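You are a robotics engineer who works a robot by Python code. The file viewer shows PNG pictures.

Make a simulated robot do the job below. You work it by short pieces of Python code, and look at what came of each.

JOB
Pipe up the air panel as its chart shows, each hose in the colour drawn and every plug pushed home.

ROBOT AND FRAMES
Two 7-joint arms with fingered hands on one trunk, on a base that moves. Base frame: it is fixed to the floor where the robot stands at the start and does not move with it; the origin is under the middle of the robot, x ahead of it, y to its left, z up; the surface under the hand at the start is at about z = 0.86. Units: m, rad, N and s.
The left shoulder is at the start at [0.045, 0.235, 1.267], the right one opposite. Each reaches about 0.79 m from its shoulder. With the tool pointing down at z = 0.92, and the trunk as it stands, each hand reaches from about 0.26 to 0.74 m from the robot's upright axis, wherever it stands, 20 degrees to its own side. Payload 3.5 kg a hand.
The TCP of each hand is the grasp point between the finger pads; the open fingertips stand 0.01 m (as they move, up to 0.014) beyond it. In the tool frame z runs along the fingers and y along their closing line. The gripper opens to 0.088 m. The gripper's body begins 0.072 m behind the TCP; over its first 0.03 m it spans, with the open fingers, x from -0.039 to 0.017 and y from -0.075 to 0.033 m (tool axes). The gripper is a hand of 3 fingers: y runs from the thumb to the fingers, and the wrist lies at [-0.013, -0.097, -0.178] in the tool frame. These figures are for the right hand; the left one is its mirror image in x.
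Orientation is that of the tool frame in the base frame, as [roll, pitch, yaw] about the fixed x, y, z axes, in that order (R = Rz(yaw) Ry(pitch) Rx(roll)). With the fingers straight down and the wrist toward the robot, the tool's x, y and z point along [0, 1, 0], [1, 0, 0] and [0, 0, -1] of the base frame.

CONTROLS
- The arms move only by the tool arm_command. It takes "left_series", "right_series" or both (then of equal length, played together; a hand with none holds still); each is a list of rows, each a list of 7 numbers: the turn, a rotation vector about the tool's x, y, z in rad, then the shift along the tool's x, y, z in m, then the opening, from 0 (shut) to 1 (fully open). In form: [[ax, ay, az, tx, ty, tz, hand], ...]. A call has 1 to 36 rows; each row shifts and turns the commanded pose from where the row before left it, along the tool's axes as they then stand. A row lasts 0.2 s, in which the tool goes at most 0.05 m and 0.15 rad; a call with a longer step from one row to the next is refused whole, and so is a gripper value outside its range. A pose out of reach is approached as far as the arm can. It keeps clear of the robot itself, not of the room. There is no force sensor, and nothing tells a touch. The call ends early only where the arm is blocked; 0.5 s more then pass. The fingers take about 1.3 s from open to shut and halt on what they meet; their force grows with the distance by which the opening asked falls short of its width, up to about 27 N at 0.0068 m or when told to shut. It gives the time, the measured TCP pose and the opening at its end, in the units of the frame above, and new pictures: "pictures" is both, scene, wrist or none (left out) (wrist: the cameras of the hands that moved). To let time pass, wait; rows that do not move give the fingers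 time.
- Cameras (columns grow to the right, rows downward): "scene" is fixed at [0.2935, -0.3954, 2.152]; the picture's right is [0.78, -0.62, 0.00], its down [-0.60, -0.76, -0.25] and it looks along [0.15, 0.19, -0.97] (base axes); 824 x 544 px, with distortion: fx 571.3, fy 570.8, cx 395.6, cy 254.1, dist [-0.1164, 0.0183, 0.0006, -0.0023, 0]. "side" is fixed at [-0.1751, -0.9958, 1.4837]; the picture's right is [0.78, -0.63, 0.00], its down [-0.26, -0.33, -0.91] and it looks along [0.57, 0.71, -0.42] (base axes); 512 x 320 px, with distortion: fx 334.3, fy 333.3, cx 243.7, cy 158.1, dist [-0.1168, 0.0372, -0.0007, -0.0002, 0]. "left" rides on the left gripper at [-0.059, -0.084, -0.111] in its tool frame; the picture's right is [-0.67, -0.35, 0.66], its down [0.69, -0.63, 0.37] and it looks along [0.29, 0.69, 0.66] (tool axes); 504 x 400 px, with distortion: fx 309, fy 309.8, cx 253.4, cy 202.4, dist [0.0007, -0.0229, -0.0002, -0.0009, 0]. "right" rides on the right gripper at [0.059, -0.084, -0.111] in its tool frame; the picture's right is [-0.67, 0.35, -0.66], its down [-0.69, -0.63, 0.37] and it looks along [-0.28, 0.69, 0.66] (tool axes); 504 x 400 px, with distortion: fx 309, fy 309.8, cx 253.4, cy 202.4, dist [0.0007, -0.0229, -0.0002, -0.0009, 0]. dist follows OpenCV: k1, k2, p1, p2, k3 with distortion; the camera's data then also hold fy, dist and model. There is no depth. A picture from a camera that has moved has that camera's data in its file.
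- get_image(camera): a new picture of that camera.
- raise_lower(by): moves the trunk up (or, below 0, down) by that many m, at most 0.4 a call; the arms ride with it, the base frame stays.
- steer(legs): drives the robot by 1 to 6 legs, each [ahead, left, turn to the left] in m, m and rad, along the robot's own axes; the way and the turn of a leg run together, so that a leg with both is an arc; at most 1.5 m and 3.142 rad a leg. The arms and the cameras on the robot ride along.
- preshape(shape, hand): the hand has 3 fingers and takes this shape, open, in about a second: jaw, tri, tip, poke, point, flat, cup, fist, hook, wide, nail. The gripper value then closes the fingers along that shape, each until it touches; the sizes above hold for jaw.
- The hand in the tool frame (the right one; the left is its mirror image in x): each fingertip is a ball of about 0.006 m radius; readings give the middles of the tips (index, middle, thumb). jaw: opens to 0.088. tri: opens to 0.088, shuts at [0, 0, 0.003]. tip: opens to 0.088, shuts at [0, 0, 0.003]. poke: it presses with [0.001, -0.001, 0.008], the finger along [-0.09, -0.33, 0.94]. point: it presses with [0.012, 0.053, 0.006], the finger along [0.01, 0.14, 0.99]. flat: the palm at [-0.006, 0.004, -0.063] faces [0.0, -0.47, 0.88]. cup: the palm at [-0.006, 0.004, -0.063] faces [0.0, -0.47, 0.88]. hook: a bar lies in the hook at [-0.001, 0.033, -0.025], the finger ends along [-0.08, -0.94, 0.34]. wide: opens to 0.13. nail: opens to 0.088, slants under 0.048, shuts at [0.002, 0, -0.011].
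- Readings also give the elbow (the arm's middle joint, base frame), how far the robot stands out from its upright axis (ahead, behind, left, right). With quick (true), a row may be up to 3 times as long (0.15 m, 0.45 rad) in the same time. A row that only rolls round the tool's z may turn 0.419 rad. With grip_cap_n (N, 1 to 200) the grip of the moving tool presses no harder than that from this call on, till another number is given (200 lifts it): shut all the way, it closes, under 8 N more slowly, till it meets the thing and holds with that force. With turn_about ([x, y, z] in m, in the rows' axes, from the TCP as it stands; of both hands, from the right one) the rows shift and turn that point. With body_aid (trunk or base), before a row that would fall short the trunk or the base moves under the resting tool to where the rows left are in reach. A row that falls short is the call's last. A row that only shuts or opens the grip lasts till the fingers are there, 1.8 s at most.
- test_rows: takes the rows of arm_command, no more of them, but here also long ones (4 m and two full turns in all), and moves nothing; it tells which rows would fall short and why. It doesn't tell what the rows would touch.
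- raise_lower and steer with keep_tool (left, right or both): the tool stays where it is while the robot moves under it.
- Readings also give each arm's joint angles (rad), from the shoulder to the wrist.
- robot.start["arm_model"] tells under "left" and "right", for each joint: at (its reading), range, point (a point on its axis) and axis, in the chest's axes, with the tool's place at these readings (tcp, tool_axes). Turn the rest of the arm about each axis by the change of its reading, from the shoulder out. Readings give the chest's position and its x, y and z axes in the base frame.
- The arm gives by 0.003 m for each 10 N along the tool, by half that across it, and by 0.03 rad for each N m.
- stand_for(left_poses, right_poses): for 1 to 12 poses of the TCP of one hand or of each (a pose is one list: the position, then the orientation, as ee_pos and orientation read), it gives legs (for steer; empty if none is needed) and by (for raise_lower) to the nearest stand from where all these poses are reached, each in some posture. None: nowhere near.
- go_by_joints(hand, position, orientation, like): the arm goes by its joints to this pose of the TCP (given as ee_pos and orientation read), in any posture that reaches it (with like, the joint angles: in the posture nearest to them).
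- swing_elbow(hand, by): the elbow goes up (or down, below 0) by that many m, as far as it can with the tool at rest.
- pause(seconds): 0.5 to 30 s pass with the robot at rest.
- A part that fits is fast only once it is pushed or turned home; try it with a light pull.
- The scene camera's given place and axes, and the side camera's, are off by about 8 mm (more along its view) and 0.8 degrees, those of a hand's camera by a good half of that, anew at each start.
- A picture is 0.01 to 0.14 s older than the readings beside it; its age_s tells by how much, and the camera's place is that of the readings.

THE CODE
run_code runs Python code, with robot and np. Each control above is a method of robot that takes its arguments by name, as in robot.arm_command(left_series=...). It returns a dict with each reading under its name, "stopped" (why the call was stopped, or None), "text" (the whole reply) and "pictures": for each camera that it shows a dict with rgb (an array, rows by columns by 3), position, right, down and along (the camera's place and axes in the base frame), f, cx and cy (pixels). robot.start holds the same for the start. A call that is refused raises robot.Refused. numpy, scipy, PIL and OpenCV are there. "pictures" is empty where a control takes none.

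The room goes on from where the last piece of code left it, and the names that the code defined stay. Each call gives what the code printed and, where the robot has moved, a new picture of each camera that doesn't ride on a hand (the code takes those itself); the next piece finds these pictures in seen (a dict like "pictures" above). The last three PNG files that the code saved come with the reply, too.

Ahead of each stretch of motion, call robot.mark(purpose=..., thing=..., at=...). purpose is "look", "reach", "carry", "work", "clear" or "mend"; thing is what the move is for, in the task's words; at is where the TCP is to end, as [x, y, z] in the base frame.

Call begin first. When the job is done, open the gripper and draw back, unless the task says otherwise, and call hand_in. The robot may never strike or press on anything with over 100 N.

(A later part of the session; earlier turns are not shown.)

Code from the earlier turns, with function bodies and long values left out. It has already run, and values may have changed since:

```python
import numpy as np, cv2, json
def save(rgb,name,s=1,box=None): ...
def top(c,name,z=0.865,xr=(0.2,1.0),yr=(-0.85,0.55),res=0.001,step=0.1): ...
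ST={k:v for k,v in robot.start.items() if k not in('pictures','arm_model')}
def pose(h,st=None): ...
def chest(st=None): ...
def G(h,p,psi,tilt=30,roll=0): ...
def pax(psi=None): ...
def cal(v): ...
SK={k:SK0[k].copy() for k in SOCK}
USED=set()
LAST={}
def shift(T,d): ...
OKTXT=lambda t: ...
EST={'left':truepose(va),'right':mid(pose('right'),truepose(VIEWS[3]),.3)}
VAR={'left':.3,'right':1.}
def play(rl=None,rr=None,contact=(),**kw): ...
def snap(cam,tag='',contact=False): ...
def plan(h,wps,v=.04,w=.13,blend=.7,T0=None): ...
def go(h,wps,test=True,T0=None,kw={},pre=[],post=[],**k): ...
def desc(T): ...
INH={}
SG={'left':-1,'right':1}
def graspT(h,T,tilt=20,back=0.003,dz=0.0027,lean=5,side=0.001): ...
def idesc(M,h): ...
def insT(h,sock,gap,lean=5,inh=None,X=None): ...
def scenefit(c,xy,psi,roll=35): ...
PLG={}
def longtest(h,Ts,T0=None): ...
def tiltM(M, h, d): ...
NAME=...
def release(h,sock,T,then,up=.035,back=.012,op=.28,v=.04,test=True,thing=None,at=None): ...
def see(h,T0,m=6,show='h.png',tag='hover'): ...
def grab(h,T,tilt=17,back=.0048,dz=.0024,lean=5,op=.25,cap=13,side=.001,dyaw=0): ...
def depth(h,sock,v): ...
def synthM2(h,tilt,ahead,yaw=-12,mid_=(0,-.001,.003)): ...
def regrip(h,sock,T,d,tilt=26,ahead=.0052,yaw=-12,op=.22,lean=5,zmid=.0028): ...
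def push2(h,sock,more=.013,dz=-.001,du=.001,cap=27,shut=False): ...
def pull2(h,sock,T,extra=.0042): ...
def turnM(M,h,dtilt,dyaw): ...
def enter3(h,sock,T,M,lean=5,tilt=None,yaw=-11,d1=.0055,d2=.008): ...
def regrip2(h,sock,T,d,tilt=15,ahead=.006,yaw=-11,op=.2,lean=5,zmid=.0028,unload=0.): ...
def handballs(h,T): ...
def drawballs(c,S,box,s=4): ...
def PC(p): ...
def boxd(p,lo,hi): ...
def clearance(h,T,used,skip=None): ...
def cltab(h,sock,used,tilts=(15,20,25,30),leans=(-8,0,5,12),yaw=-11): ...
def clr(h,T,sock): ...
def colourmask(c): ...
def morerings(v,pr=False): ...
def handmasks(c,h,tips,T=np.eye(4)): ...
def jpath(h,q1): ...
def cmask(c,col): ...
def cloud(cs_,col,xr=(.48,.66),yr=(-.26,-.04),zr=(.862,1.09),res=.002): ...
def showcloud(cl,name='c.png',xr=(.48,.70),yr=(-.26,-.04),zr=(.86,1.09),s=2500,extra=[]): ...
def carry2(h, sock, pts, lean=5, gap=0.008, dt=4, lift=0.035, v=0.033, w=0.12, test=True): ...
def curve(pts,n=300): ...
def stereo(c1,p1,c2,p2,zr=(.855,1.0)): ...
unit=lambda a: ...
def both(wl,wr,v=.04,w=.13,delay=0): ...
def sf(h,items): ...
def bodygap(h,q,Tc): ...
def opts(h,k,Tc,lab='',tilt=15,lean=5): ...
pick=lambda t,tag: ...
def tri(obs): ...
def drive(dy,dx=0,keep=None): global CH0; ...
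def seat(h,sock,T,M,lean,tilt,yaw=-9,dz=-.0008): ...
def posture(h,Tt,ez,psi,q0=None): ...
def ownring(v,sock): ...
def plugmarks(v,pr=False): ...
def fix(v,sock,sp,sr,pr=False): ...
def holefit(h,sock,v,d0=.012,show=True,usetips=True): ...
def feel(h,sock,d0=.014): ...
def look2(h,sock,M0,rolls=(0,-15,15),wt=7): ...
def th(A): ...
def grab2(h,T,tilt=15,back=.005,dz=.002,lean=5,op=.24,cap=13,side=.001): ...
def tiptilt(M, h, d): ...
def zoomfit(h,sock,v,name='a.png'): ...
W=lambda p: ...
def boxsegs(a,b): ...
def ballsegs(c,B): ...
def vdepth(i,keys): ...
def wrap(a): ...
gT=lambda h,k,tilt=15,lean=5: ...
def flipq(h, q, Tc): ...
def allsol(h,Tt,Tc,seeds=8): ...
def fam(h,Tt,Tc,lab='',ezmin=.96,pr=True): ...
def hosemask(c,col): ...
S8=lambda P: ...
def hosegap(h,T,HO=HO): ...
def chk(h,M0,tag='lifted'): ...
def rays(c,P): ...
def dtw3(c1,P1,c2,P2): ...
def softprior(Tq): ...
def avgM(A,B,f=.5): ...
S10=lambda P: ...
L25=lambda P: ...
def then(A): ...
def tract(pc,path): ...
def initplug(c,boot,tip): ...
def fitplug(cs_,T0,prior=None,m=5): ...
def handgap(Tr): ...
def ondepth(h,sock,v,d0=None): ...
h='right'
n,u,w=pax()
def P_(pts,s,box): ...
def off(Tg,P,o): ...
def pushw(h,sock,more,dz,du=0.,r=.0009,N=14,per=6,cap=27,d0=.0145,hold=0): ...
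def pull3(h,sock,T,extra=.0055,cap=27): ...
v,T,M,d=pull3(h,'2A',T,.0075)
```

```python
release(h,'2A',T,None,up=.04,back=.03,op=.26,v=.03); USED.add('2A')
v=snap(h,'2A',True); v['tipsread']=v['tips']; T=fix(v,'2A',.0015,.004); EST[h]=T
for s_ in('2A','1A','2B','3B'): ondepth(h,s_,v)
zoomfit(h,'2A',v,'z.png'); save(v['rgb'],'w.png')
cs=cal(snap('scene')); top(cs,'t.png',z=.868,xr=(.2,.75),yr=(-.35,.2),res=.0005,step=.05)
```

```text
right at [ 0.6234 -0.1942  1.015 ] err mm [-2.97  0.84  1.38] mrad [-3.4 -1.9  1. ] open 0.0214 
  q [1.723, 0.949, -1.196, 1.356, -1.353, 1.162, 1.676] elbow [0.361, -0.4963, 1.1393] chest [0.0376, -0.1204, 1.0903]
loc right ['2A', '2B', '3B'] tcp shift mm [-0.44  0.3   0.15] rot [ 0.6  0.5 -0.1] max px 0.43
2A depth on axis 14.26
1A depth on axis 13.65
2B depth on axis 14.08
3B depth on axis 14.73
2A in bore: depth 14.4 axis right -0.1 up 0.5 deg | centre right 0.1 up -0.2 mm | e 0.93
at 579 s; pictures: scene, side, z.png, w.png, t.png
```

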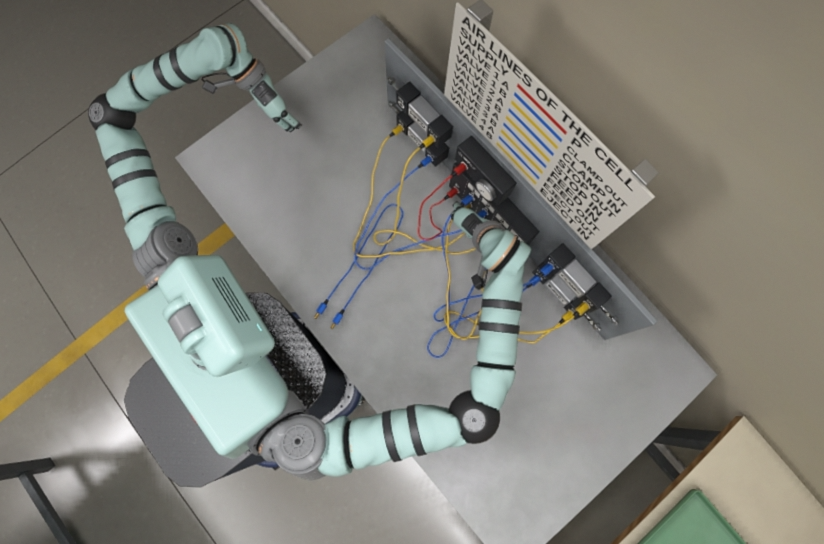

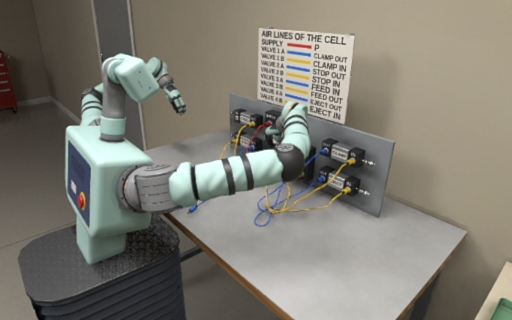

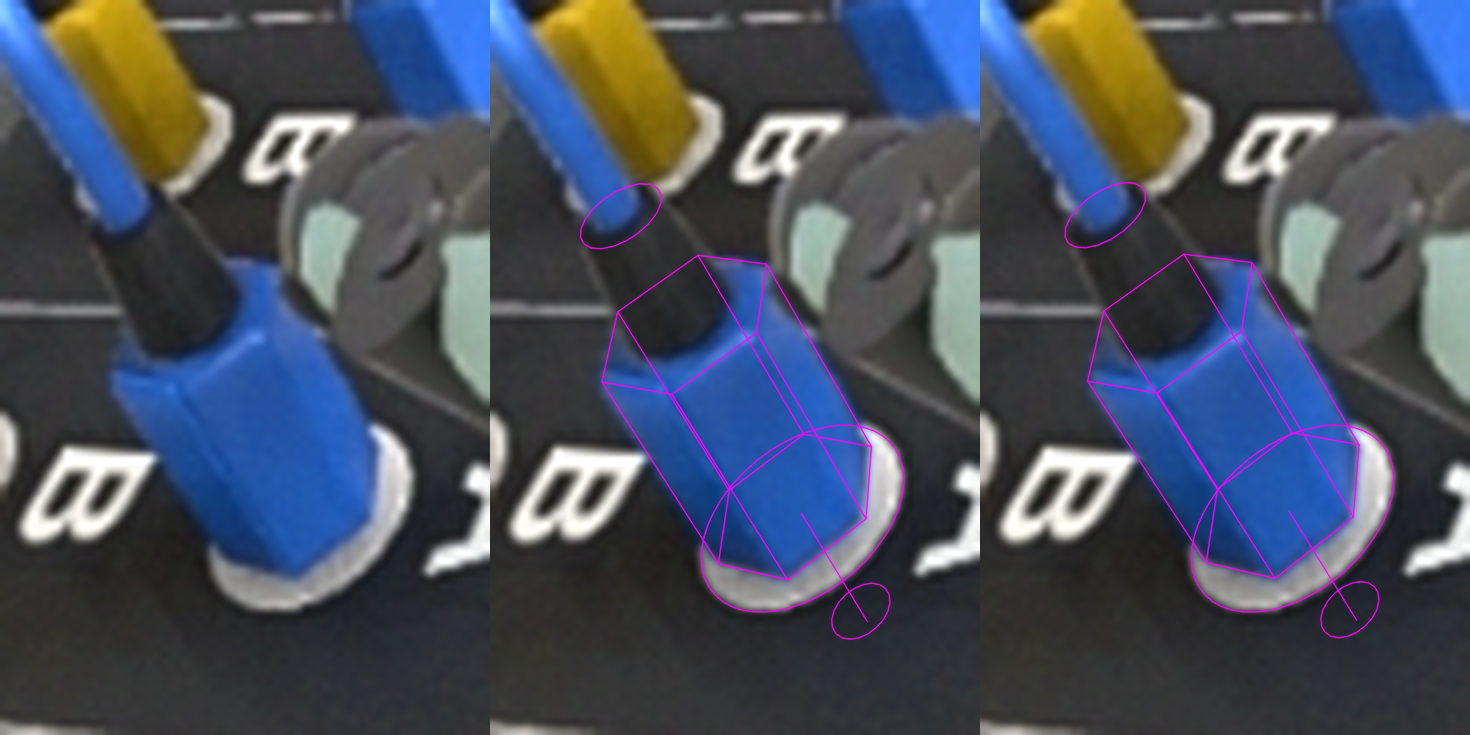

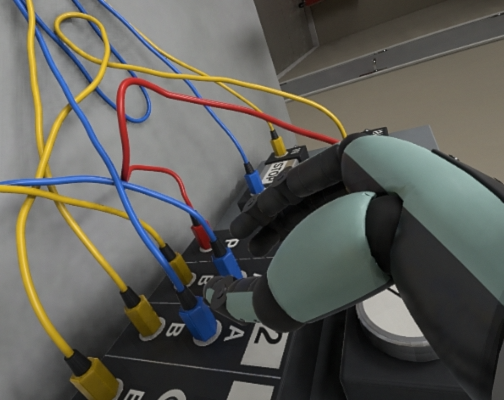

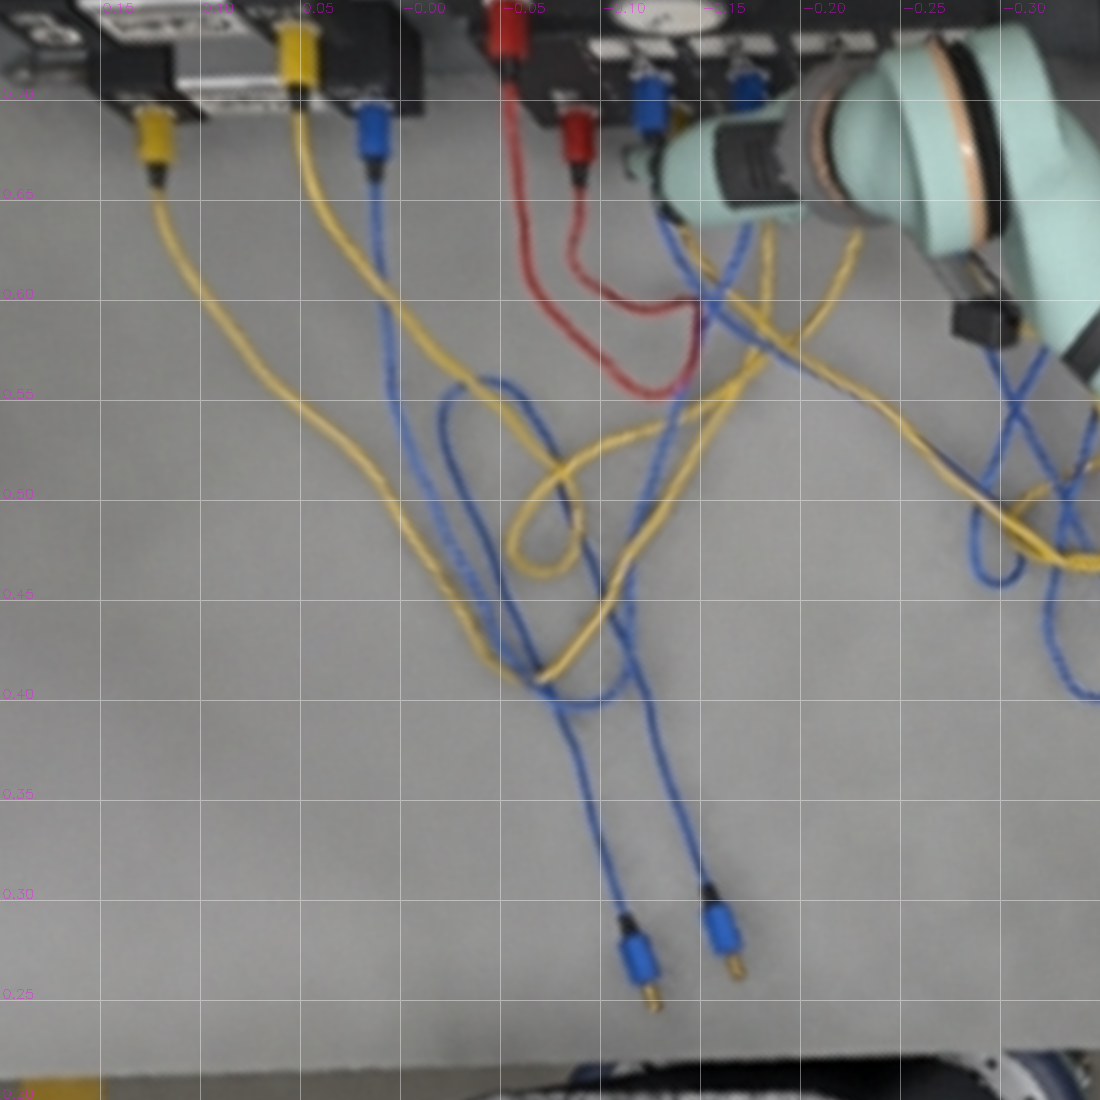

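```python
for k,(xy,ps) in {'bM1':((.271,-.120),-160),'bM2':((.285,-.161),-160)}.items():
    T_,e=scenefit(cs,xy,ps); PLG[k]=T_; print(k,desc(T_),'e %.2f'%e)
Th=shift(graspT(h,PLG['bM2'],15,.0054,.002,5,.0005),[0,0,.04])
W1=G(h,np.array([.555,-.2,1.05]),25,20,SG[h]*5); W2=G(h,np.array([.42,-.19,1.02]),105,15,SG[h]*5); W3=G(h,np.array([.31,-.165,.96]),185,15,SG[h]*5)
wps=[(W1,.26),(W2,.24),(W3,.24),(Th,.24,.6)]
rows,path=plan(h,wps,v=.04,w=.14); print(len(rows)); print(longtest(h,[x[0] for x in wps]+[gT(h,'bM2')]))
print(robot.test_rows(right_series=rows[:36])['text']); print([clr(h,T_,None).split(' ')[:2] for T_,o in path[:8]])
```

```text
bM1 c [ 0.2702 -0.1199  0.8685] yaw -160.9 pitch 0.0 roll 35.0 tip [ 0.2443 -0.1288  0.8685] e 0.40
bM2 c [ 0.2852 -0.1611  0.8685] yaw -160.4 pitch 0.0 roll 35.0 tip [ 0.2595 -0.1703  0.8685] e 0.40
27
every row is in reach
every row is in reach
right fingertips at the last pose, as now bent (base frame): [[0.3, -0.176, 0.907], [0.287, -0.18, 0.911], [0.284, -0.145, 0.906]]
[['plugs', '47'], ['plugs', '75'], ['plugs', '99'], ['plugs', '112'], ['back', '109'], ['back', '107'], ['back', '105'], ['back', '105']]
at 579 s; pictures: scene, side
```

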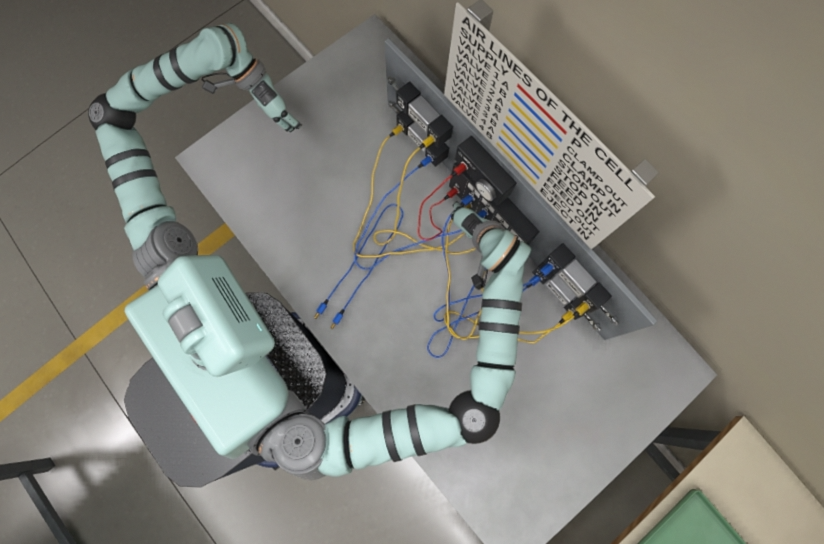

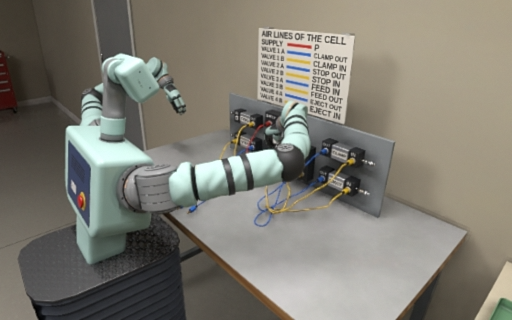

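```python
robot.mark(purpose='reach',thing='blue hose plug',at=list(gT(h,'bM2')[:3,3]))
go(h,wps,v=.04,w=.14)
v,Tp,e=see(h,PLG['bM2'])
```

```text
right at [ 0.29   -0.1607  0.9104] err mm [-0.46 -0.9  -0.13] mrad [ 4.  -0.6  1.3] open 0.0209 
  q [2.168, 0.335, -1.649, 2.028, -1.88, 2.248, -0.791] elbow [0.3725, -0.2843, 1.2086] chest [0.0378, -0.1197, 1.0909]
plug c [ 0.2844 -0.162   0.8686] yaw -159.9 pitch -0.1 roll 32.4 tip [ 0.2587 -0.1713  0.8685] e 0.79 moved 1.2 mm
at 585 s; pictures: scene, side, h.png
```

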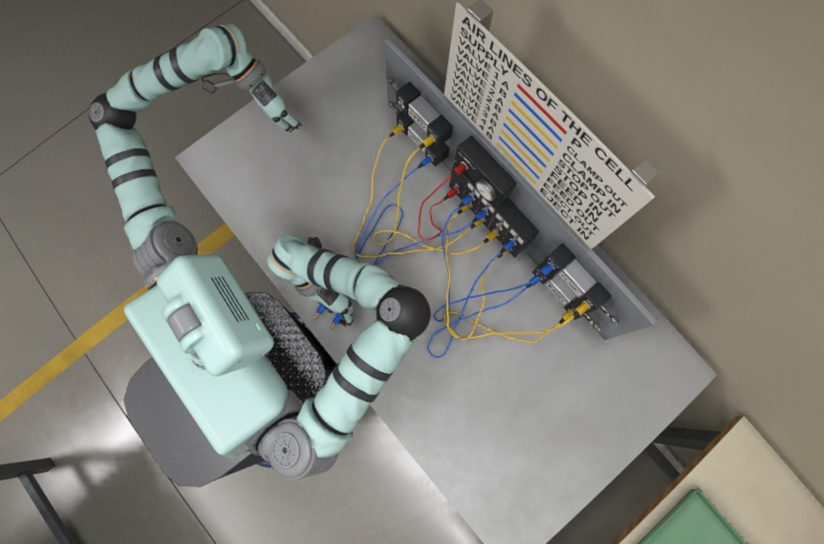

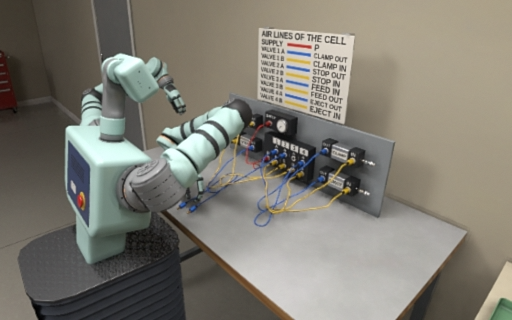

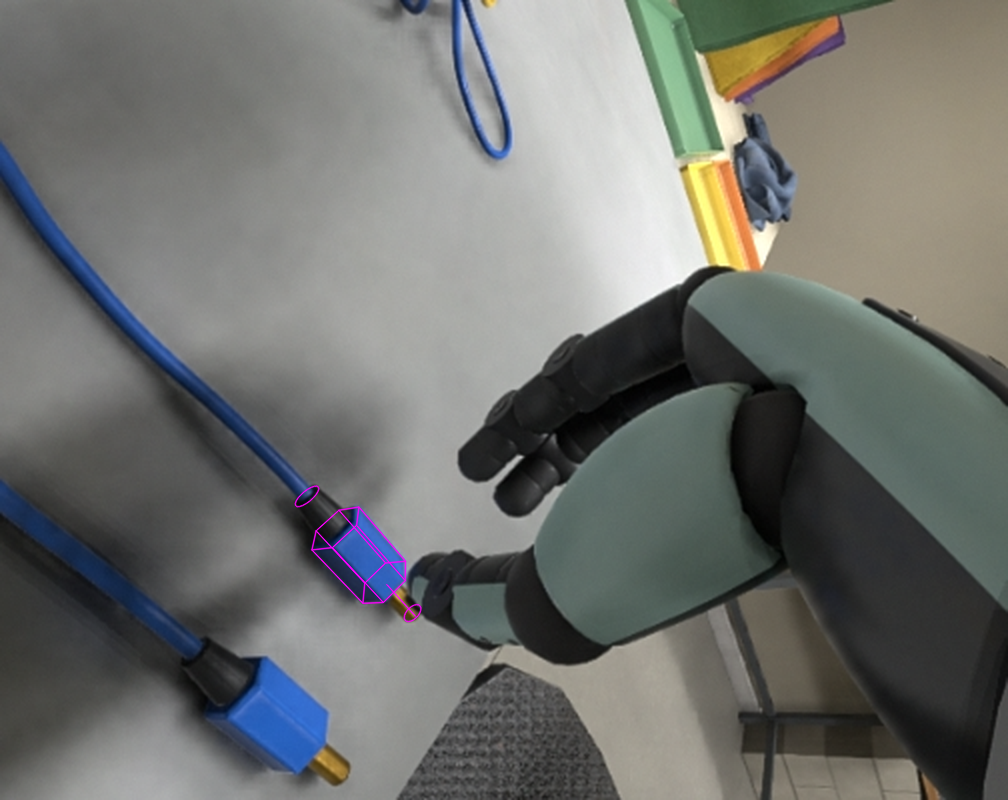

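```python
PLG['bM2']=Tp
v1,M=grab(h,Tp,tilt=14,back=.0058,dz=.002,lean=5,op=.24,cap=13,side=.0005); print(ST['right_opening'],pose(h)[:3,3]-EST[h][:3,3]); save(v1['rgb'],'w.png')
```

```text
right at [ 0.2913 -0.1594  0.8721] err mm [1.3  1.04 1.57] mrad [ 0.4 -0.3  0.2] open 0.0209 
  q [2.082, 0.279, -1.696, 2.009, -1.955, 2.208, -0.726] elbow [0.3811, -0.2796, 1.1738] chest [0.0369, -0.1195, 1.0918]
closed c(mm) [-5.1 -1.6  3.7] tilt 14.2 yaw 3.5 tip(mm) [-31.5   0.1  10.5] e 0.69 tips [[-9.0, 12.1, -2.3], [4.4, 10.6, 2.3], [-4.9, -9.7, -1.3]] c [ 0.2842 -0.1604  0.8686] yaw -156.5 pitch 0.1 roll 43.3 
[[0.0047, 0.0084, 0.0036], [-0.0083, 0.0085, 0.003], [-0.0006, -0.0131, 0.0025]]
0.0082 [ 0.0005  0.0003 -0.0007]
at 588 s; pictures: scene, side, a.png, w.png
```

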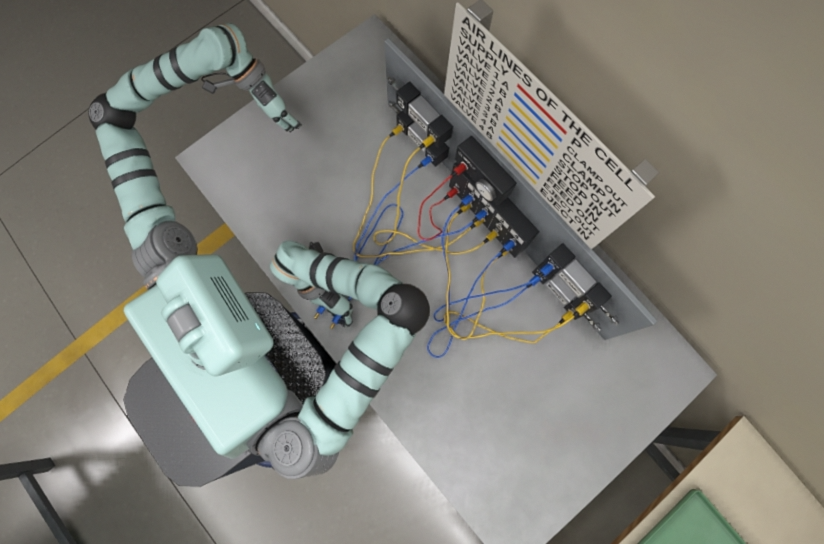

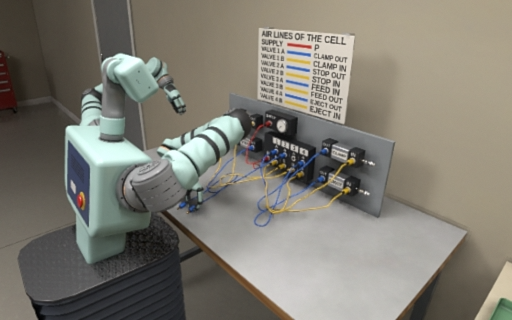

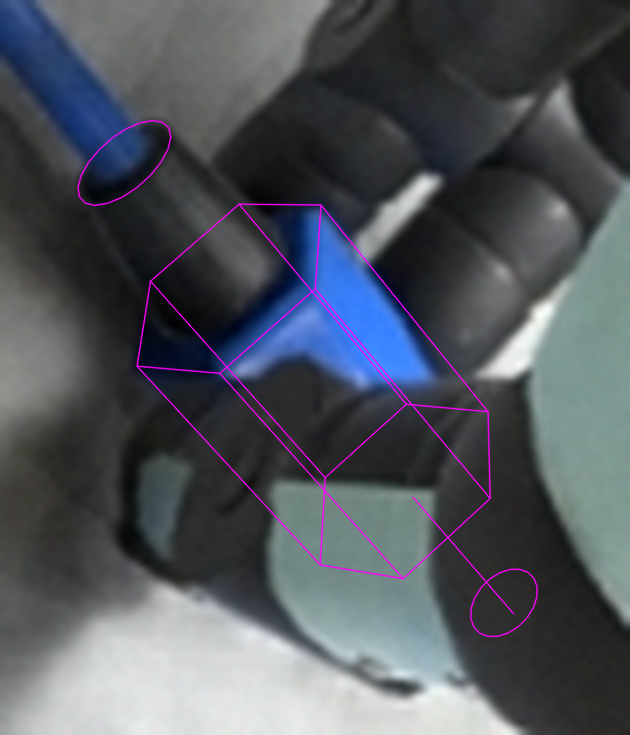

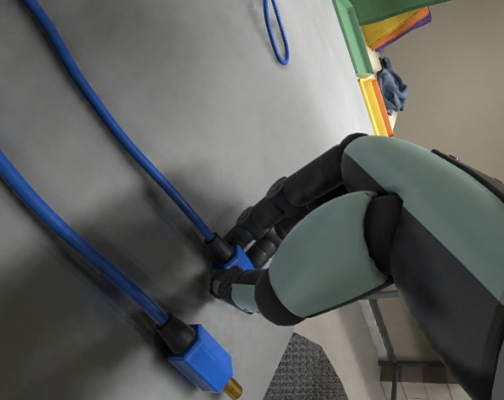

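```python
robot.mark(purpose='carry',thing='blue hose plug to '+NAME['3A'],at=list(SK['3A']-n*.035))
go(h,[(shift(EST[h],[.002,0,.035]),0)],v=.014); Mh=chk(h,M)
```

```text
right at [ 0.2922 -0.1603  0.9064] err mm [ 0.04 -0.64  0.29] mrad [-2.3 -1.2  0.8] open 0.0077 
  q [2.161, 0.325, -1.655, 2.026, -1.901, 2.244, -0.782] elbow [0.375, -0.2855, 1.2032] chest [0.037, -0.1197, 1.0917]
in hand c(mm) [-5.6 -2.2  3.6] tilt 13.5 yaw 1.4 tip(mm) [-32.2  -1.5  10. ] e 0.70 tips [[-9.7, 11.4, -2.0], [3.8, 11.1, 2.4], [-5.3, -10.0, -1.2]] c [ 0.2853 -0.16    0.9037] yaw -158.5 pitch 0.6 roll 46.8 
opening 0.0077
at 589 s; pictures: scene, side, a.png, w.png
```

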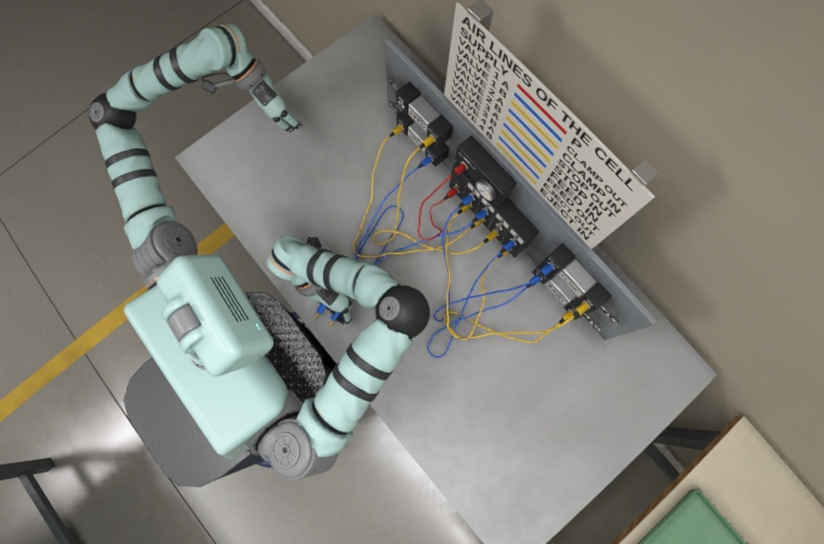

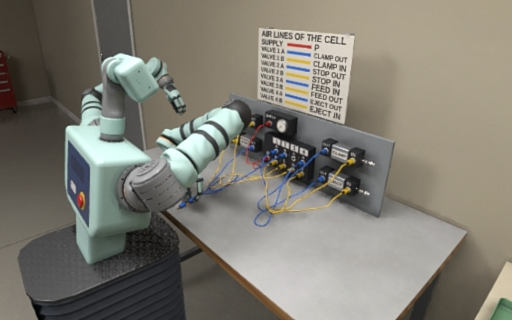

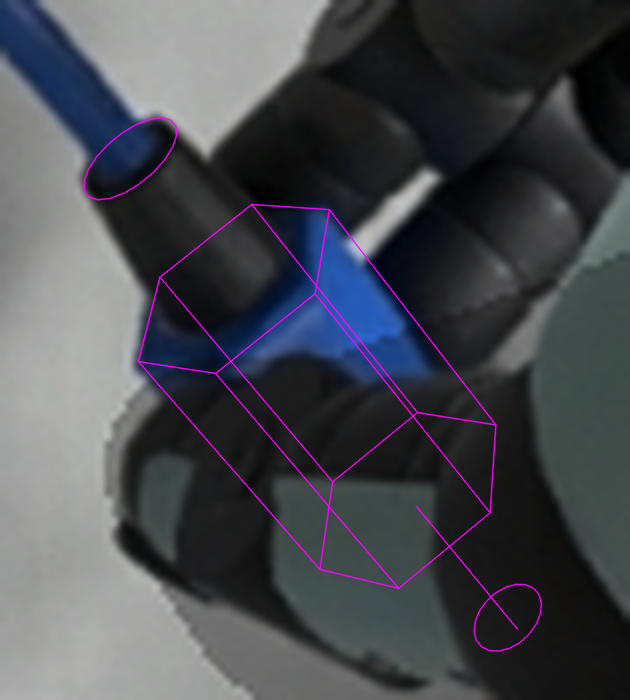

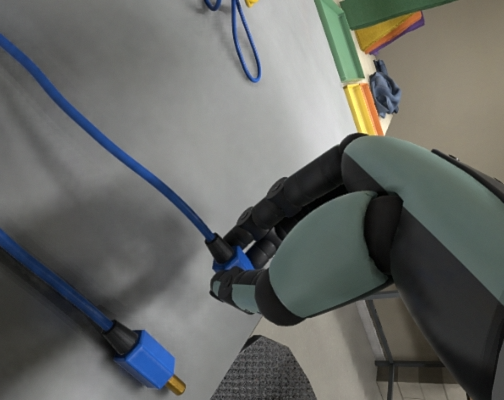

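```python
INH[h]=Mh; Mx=tiltM(Mh,h,4); Ti=insT(h,'3A',.009,5,Mx)
Gr=lambda p,ps,t=15:G(h,np.array(p),ps,t,SG[h]*5)
wps=[(Gr([.305,-.155,.965],185),0,.8),(Gr([.35,-.15,1.015],130),0),(Gr([.42,-.18,1.025],65),0),(Gr([.52,-.225,1.015],15,17),0),(shift(Ti,[-.03,0,.013]),0,.8),(Ti,0,.4)]
print([clr(h,x[0],'3A') for x in wps[-3:]],clr(h,insT(h,'3A',-.0145,5,turnM(Mx,h,4,-10)),'3A'))
t=longtest(h,[x[0] for x in wps]+[insT(h,'3A',-.03,5,turnM(Mx,h,4,-10))]); assert OKTXT(t),t
rows,path=plan(h,wps,v=.033,w=.13); print(len(rows))
robot.mark(purpose='carry',thing='blue hose plug to '+NAME['3A'],at=list(Ti[:3,3]))
go(h,wps,v=.033,w=.13)
v,T,M=look2(h,'3A',INH[h]); print(ST['right_opening'])
```

```text
['plugs 117 gauge 140 supply 149', 'plugs 34 gauge 60 valves 60', 'plugs 18 valves 30 supply 37'] valves 12 plugs 13 supply 23
33
right at [ 0.6387 -0.2356  0.9701] err mm [ 0.6   0.29 -1.2 ] mrad [-0.7  3.3  2.1] open 0.0069 
  q [1.611, 0.974, -1.15, 1.325, -1.422, 1.164, 1.742] elbow [0.357, -0.5096, 1.1107] chest [0.038, -0.1216, 1.0886]
loc right ['3A', 'SO', '3B', '4B', 'FO'] tcp shift mm [ 0.14 -0.08  0.27] rot [ 1.3  0.2 -0.7] max px 0.56
in hand c(mm) [-4.6 -1.4  4.7] tilt 21.2 yaw 3.3 tip(mm) [-30.    0.2  14.6] e 1.11 tips [[-8.5, 11.1, -2.4], [4.5, 10.0, 4.2], [-4.7, -9.8, -0.0]] c [ 0.6444 -0.2366  0.9668] yaw 3.9 pitch -3.6 roll 42.3 
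3A: tip depth -9.1 right -2.2 up -3.7 mm | axis right -2.2 up -3.7 deg
0.0069
at 596 s; pictures: scene, side, a.png, w.png
```

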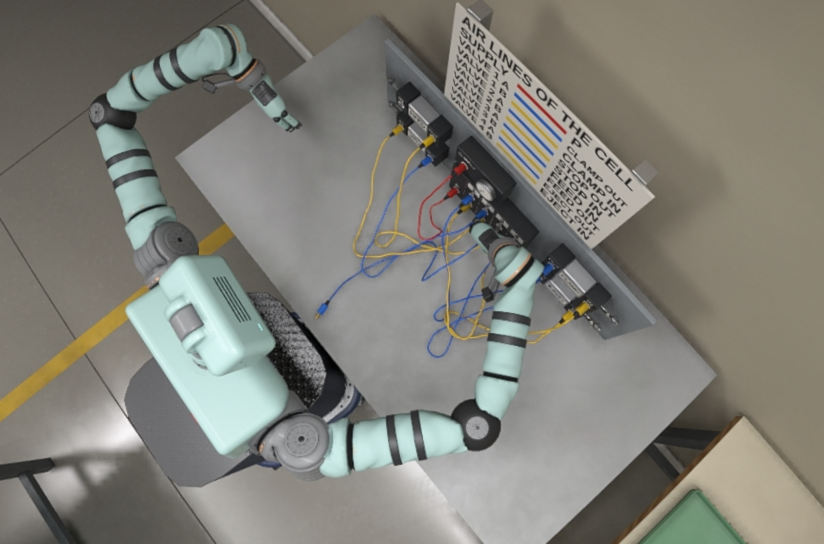

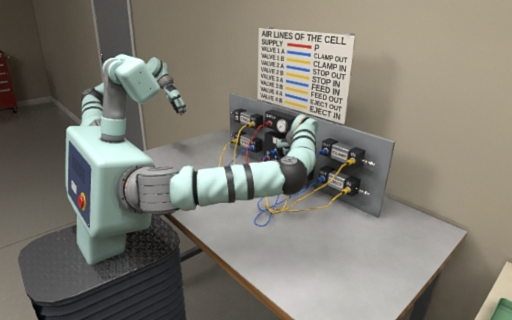

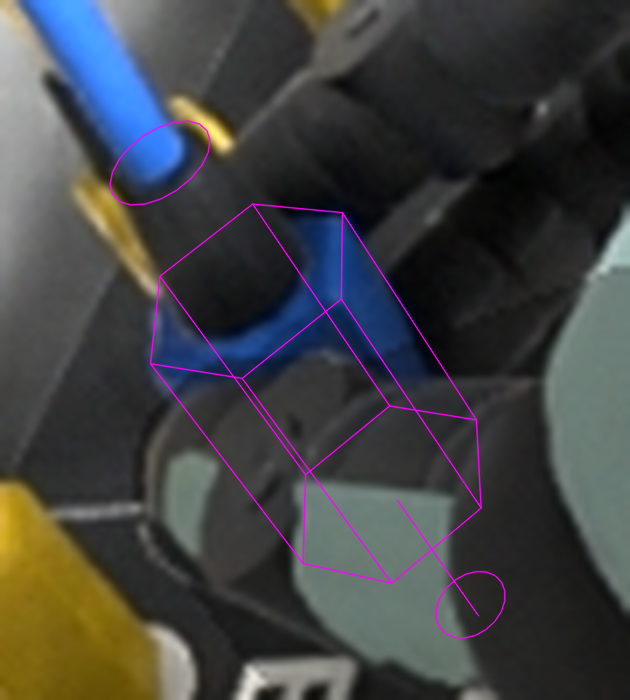

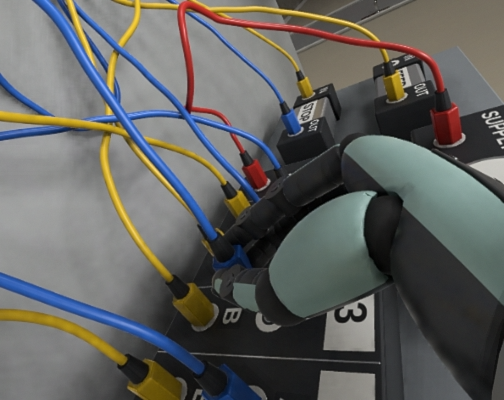

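```python
INH[h]=M; EST[h]=T; VAR[h]=.1; M1=M.copy()
Ti=insT(h,'3A',.004,5,M)
robot.mark(purpose='work',thing='blue hose plug into '+NAME['3A'],at=list(insT(h,'3A',-.0145,5,M)[:3,3]))
go(h,[(Ti,0)],v=.005,w=.04)
v,T,M=look2(h,'3A',INH[h]); print(ST['right_opening'])
```

```text
right at [ 0.6438 -0.2374  0.9728] err mm [ 0.04 -1.03  0.94] mrad [-3.5 -1.4  0.1] open 0.0069 
  q [1.602, 0.997, -1.15, 1.382, -1.471, 1.073, 1.826] elbow [0.3501, -0.5161, 1.1128] chest [0.0379, -0.1216, 1.0886]
loc right ['3A', 'SO', 'P', '3B', '4B', 'FO'] tcp shift mm [ 0.44  0.31 -0.09] rot [-1.  -0.3  0.1] max px 0.60
in hand c(mm) [-5.1 -1.5  5.1] tilt 20.4 yaw 1.4 tip(mm) [-30.7  -0.8  14.6] e 1.09 tips [[-9.5, 10.9, -2.1], [3.6, 10.3, 4.4], [-5.0, -9.8, 0.3]] c [ 0.6504 -0.2379  0.9689] yaw -0.4 pitch 0.7 roll 39.0 
3A: tip depth -2.9 right 0.9 up 0.1 mm | axis right 2.0 up 0.7 deg
0.0069
at 597 s; pictures: scene, side, a.png, w.png
```

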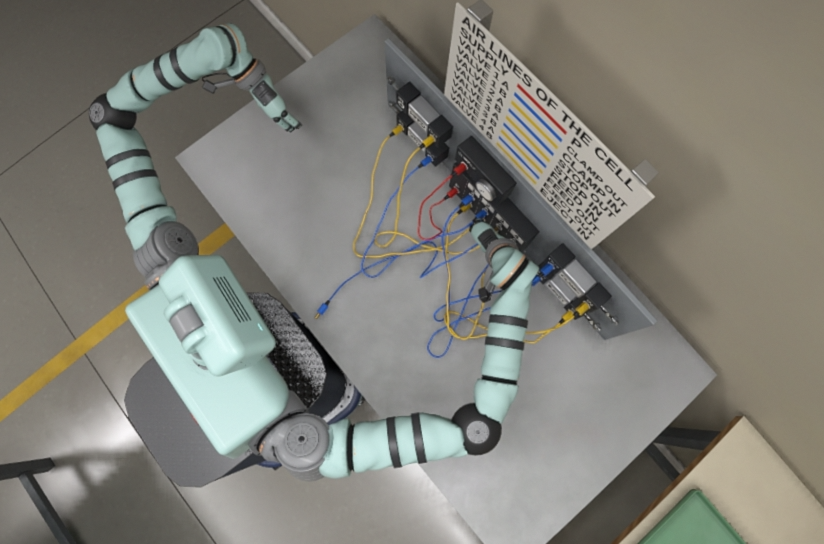

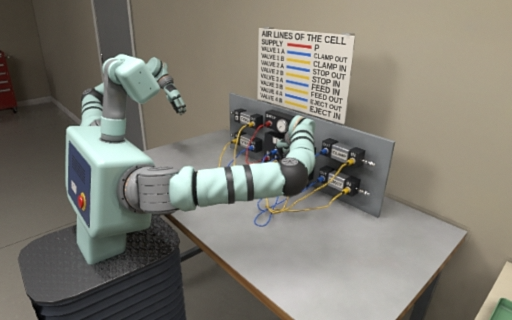

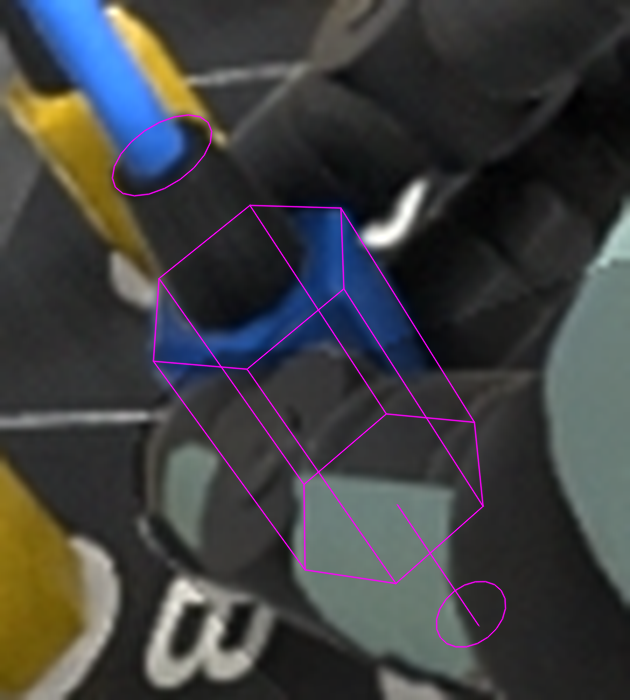

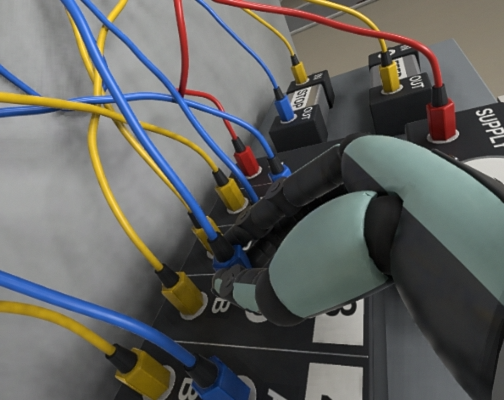

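```python
Ma=avgM(M1,M); print(idesc(Ma,h))
v,T,M,d=enter3(h,'3A',T,Ma,lean=5,tilt=None,yaw=-5,d1=.0052,d2=.0078); save(v['rgb'],'w.png'); print(ST['right_opening'],v['tipsread']); ondepth(h,'3A',v,.008)
```

```text
c(mm) [-4.8 -1.4  4.9] tilt 20.8 yaw 2.4 tip(mm) [-30.3  -0.3  14.6]
aim c(mm) [-4.8 -2.1  4.9] tilt 20.8 yaw -5.0 tip(mm) [-30.3  -4.5  14.6]
loc right ['3A', 'SO', '4A', '3B', '4B', 'FO'] tcp shift mm [0.13 0.27 0.33] rot [-0.2  0.8 -0.3] max px 1.53
hand vs command: depth -1.0 right -0.3 up 0.9 mm [ 6.1 -0.3 -0.1]
3A in bore: depth 5.0 axis right 0.6 up -1.1 deg | centre right -0.2 up -0.0 mm | e 1.14
c(mm) [-2.8 -2.2  5.1] tilt 21.8 yaw -5.7 tip(mm) [-28.1  -4.9  15.2] | tips (along,right,up) [[-9.5, -10.4, -0.1], [5.4, -9.9, 5.5], [-4.2, 10.6, -0.2]] TCP to face 26.9
0.007 [[ 0.0055  0.0089  0.003 ]
 [-0.0103  0.0077  0.003 ]
 [ 0.0017 -0.0124  0.0025]]
3A depth on axis 5.06
at 598 s; pictures: scene, side, a.png, w.png
```

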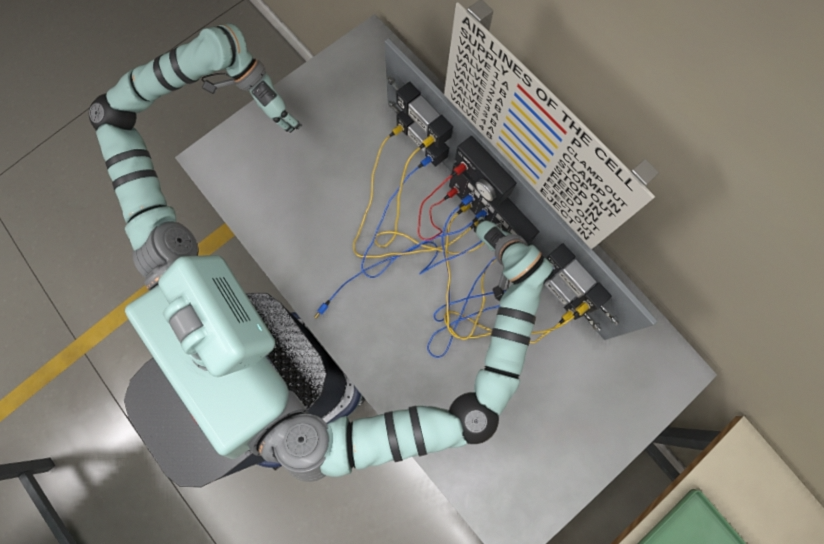

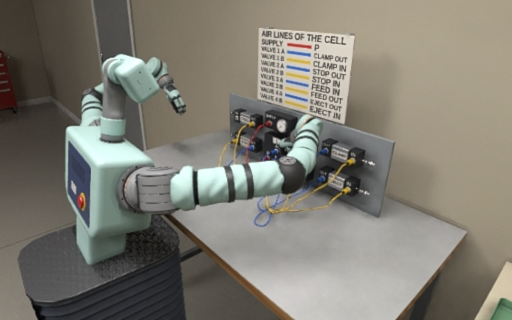

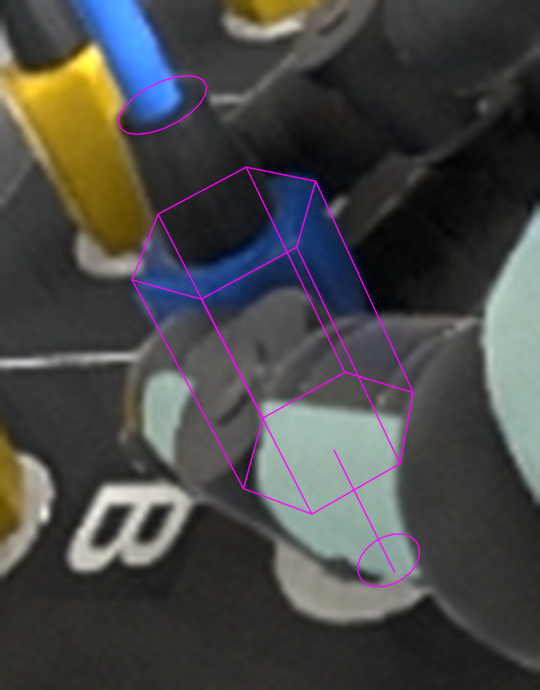

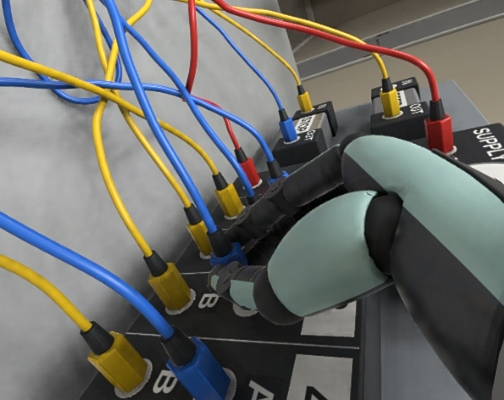

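```python
LAST['comp']=np.zeros(3)
v,T,M,d=pushw(h,'3A',.0135,-.0036,du=.0005,r=.0004,N=10,d0=.011); ondepth(h,'3A',v); ondepth(h,'3A',v,.010); zoomfit(h,'3A',v,'z.png'); print(chest()[:3,3],ST['right_opening'],v['tipsread'])
```

```text
loc right ['SO', '4A', '3B', '4B', 'FO'] tcp shift mm [-0.47  0.99  0.63] rot [-1.5  0.6 -0.7] max px 1.33
hand vs command: depth -4.9 right -0.6 up 3.9 mm [ 5.8  0.8 -1.2]
3A in bore: depth 14.0 axis right 2.3 up 2.4 deg | centre right -0.5 up -0.8 mm | e 1.03
c(mm) [-2.2 -1.6  5.1] tilt 18.1 yaw -6.9 tip(mm) [-28.   -4.9  13.6] | tips (along,right,up) [[-8.3, -9.9, -1.1], [5.1, -9.3, 5.4], [-4.2, 9.4, 0.8]] TCP to face 17.3
3A depth on axis 12.81
3A depth on axis 12.81
3A in bore: depth 13.6 axis right 1.1 up 1.5 deg | centre right -0.3 up -0.7 mm | e 1.02
[ 0.0354 -0.1214  1.0894] 0.0052 [[ 0.0055  0.0088  0.0044]
 [-0.0094  0.0077  0.003 ]
 [ 0.0019 -0.0105  0.0018]]
at 601 s; pictures: scene, side, a.png, z.png
```

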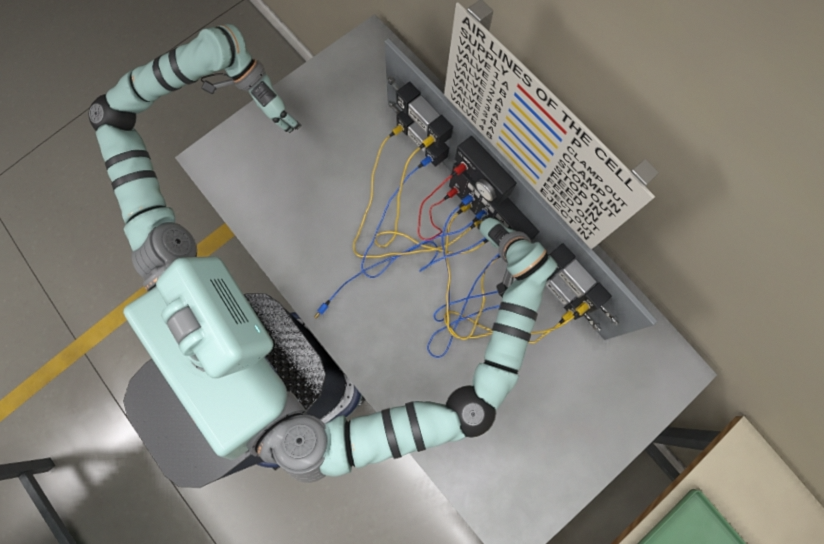

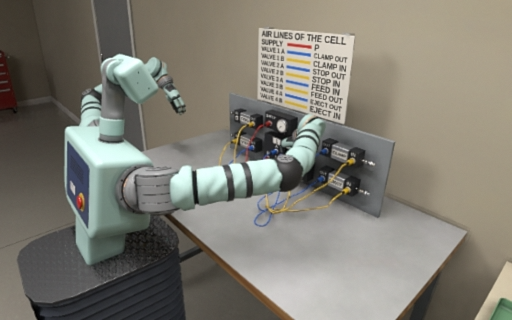

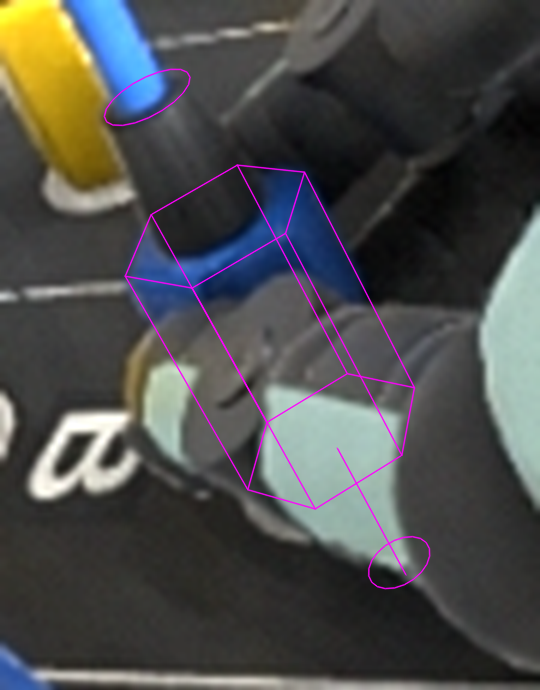

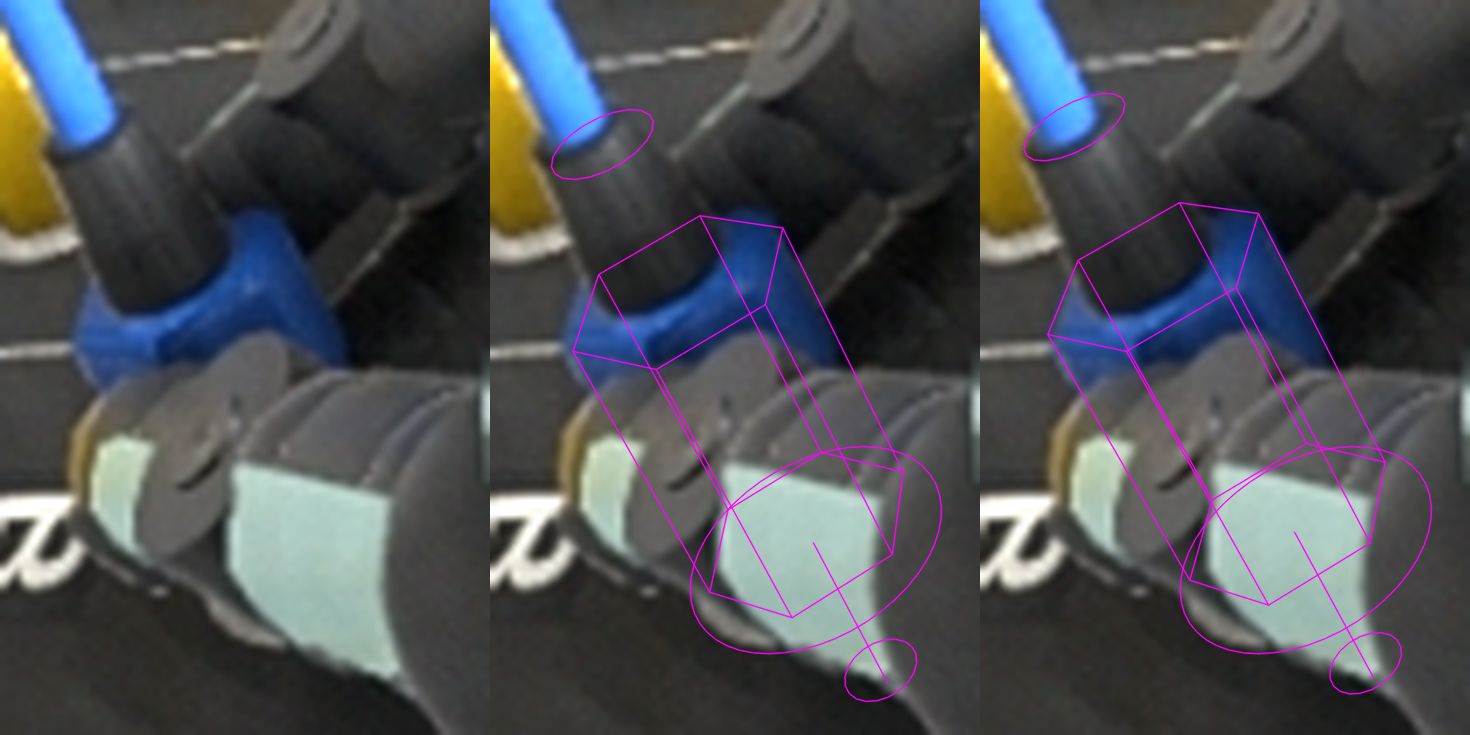

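```python
v,T,M,d=pushw(h,'3A',.0042,-.0008,du=.0003,r=.0002,N=5,hold=1); ondepth(h,'3A',v); zoomfit(h,'3A',v,'z.png'); print(chest()[:3,3],ST['right_opening'],v['tipsread'])
```

```text
loc right ['SO', '4A', '3B', '4B', '1B', 'FO'] tcp shift mm [-0.38  0.7   0.89] rot [-1.4  0.5 -0.9] max px 1.41
hand vs command: depth -6.2 right -1.1 up 5.2 mm [6.3 0.  0.9]
3A in bore: depth 14.3 axis right -0.0 up 0.6 deg | centre right -0.1 up -0.3 mm | e 1.10
c(mm) [ 0.3 -2.   4.1] tilt 20.2 yaw -5.0 tip(mm) [-25.3  -4.4  13.5] | tips (along,right,up) [[-5.7, -10.5, -1.1], [5.3, -9.3, 4.4], [-3.6, 9.4, 0.2]] TCP to face 14.4
3A depth on axis 14.07
3A in bore: depth 14.4 axis right 0.1 up 0.7 deg | centre right -0.1 up -0.4 mm | e 1.10
[ 0.0343 -0.1206  1.0889] 0.0056 [[ 0.0055  0.0088  0.0044]
 [-0.0067  0.0071  0.003 ]
 [ 0.004  -0.011   0.0016]]
at 602 s; pictures: scene, side, a.png, z.png
```

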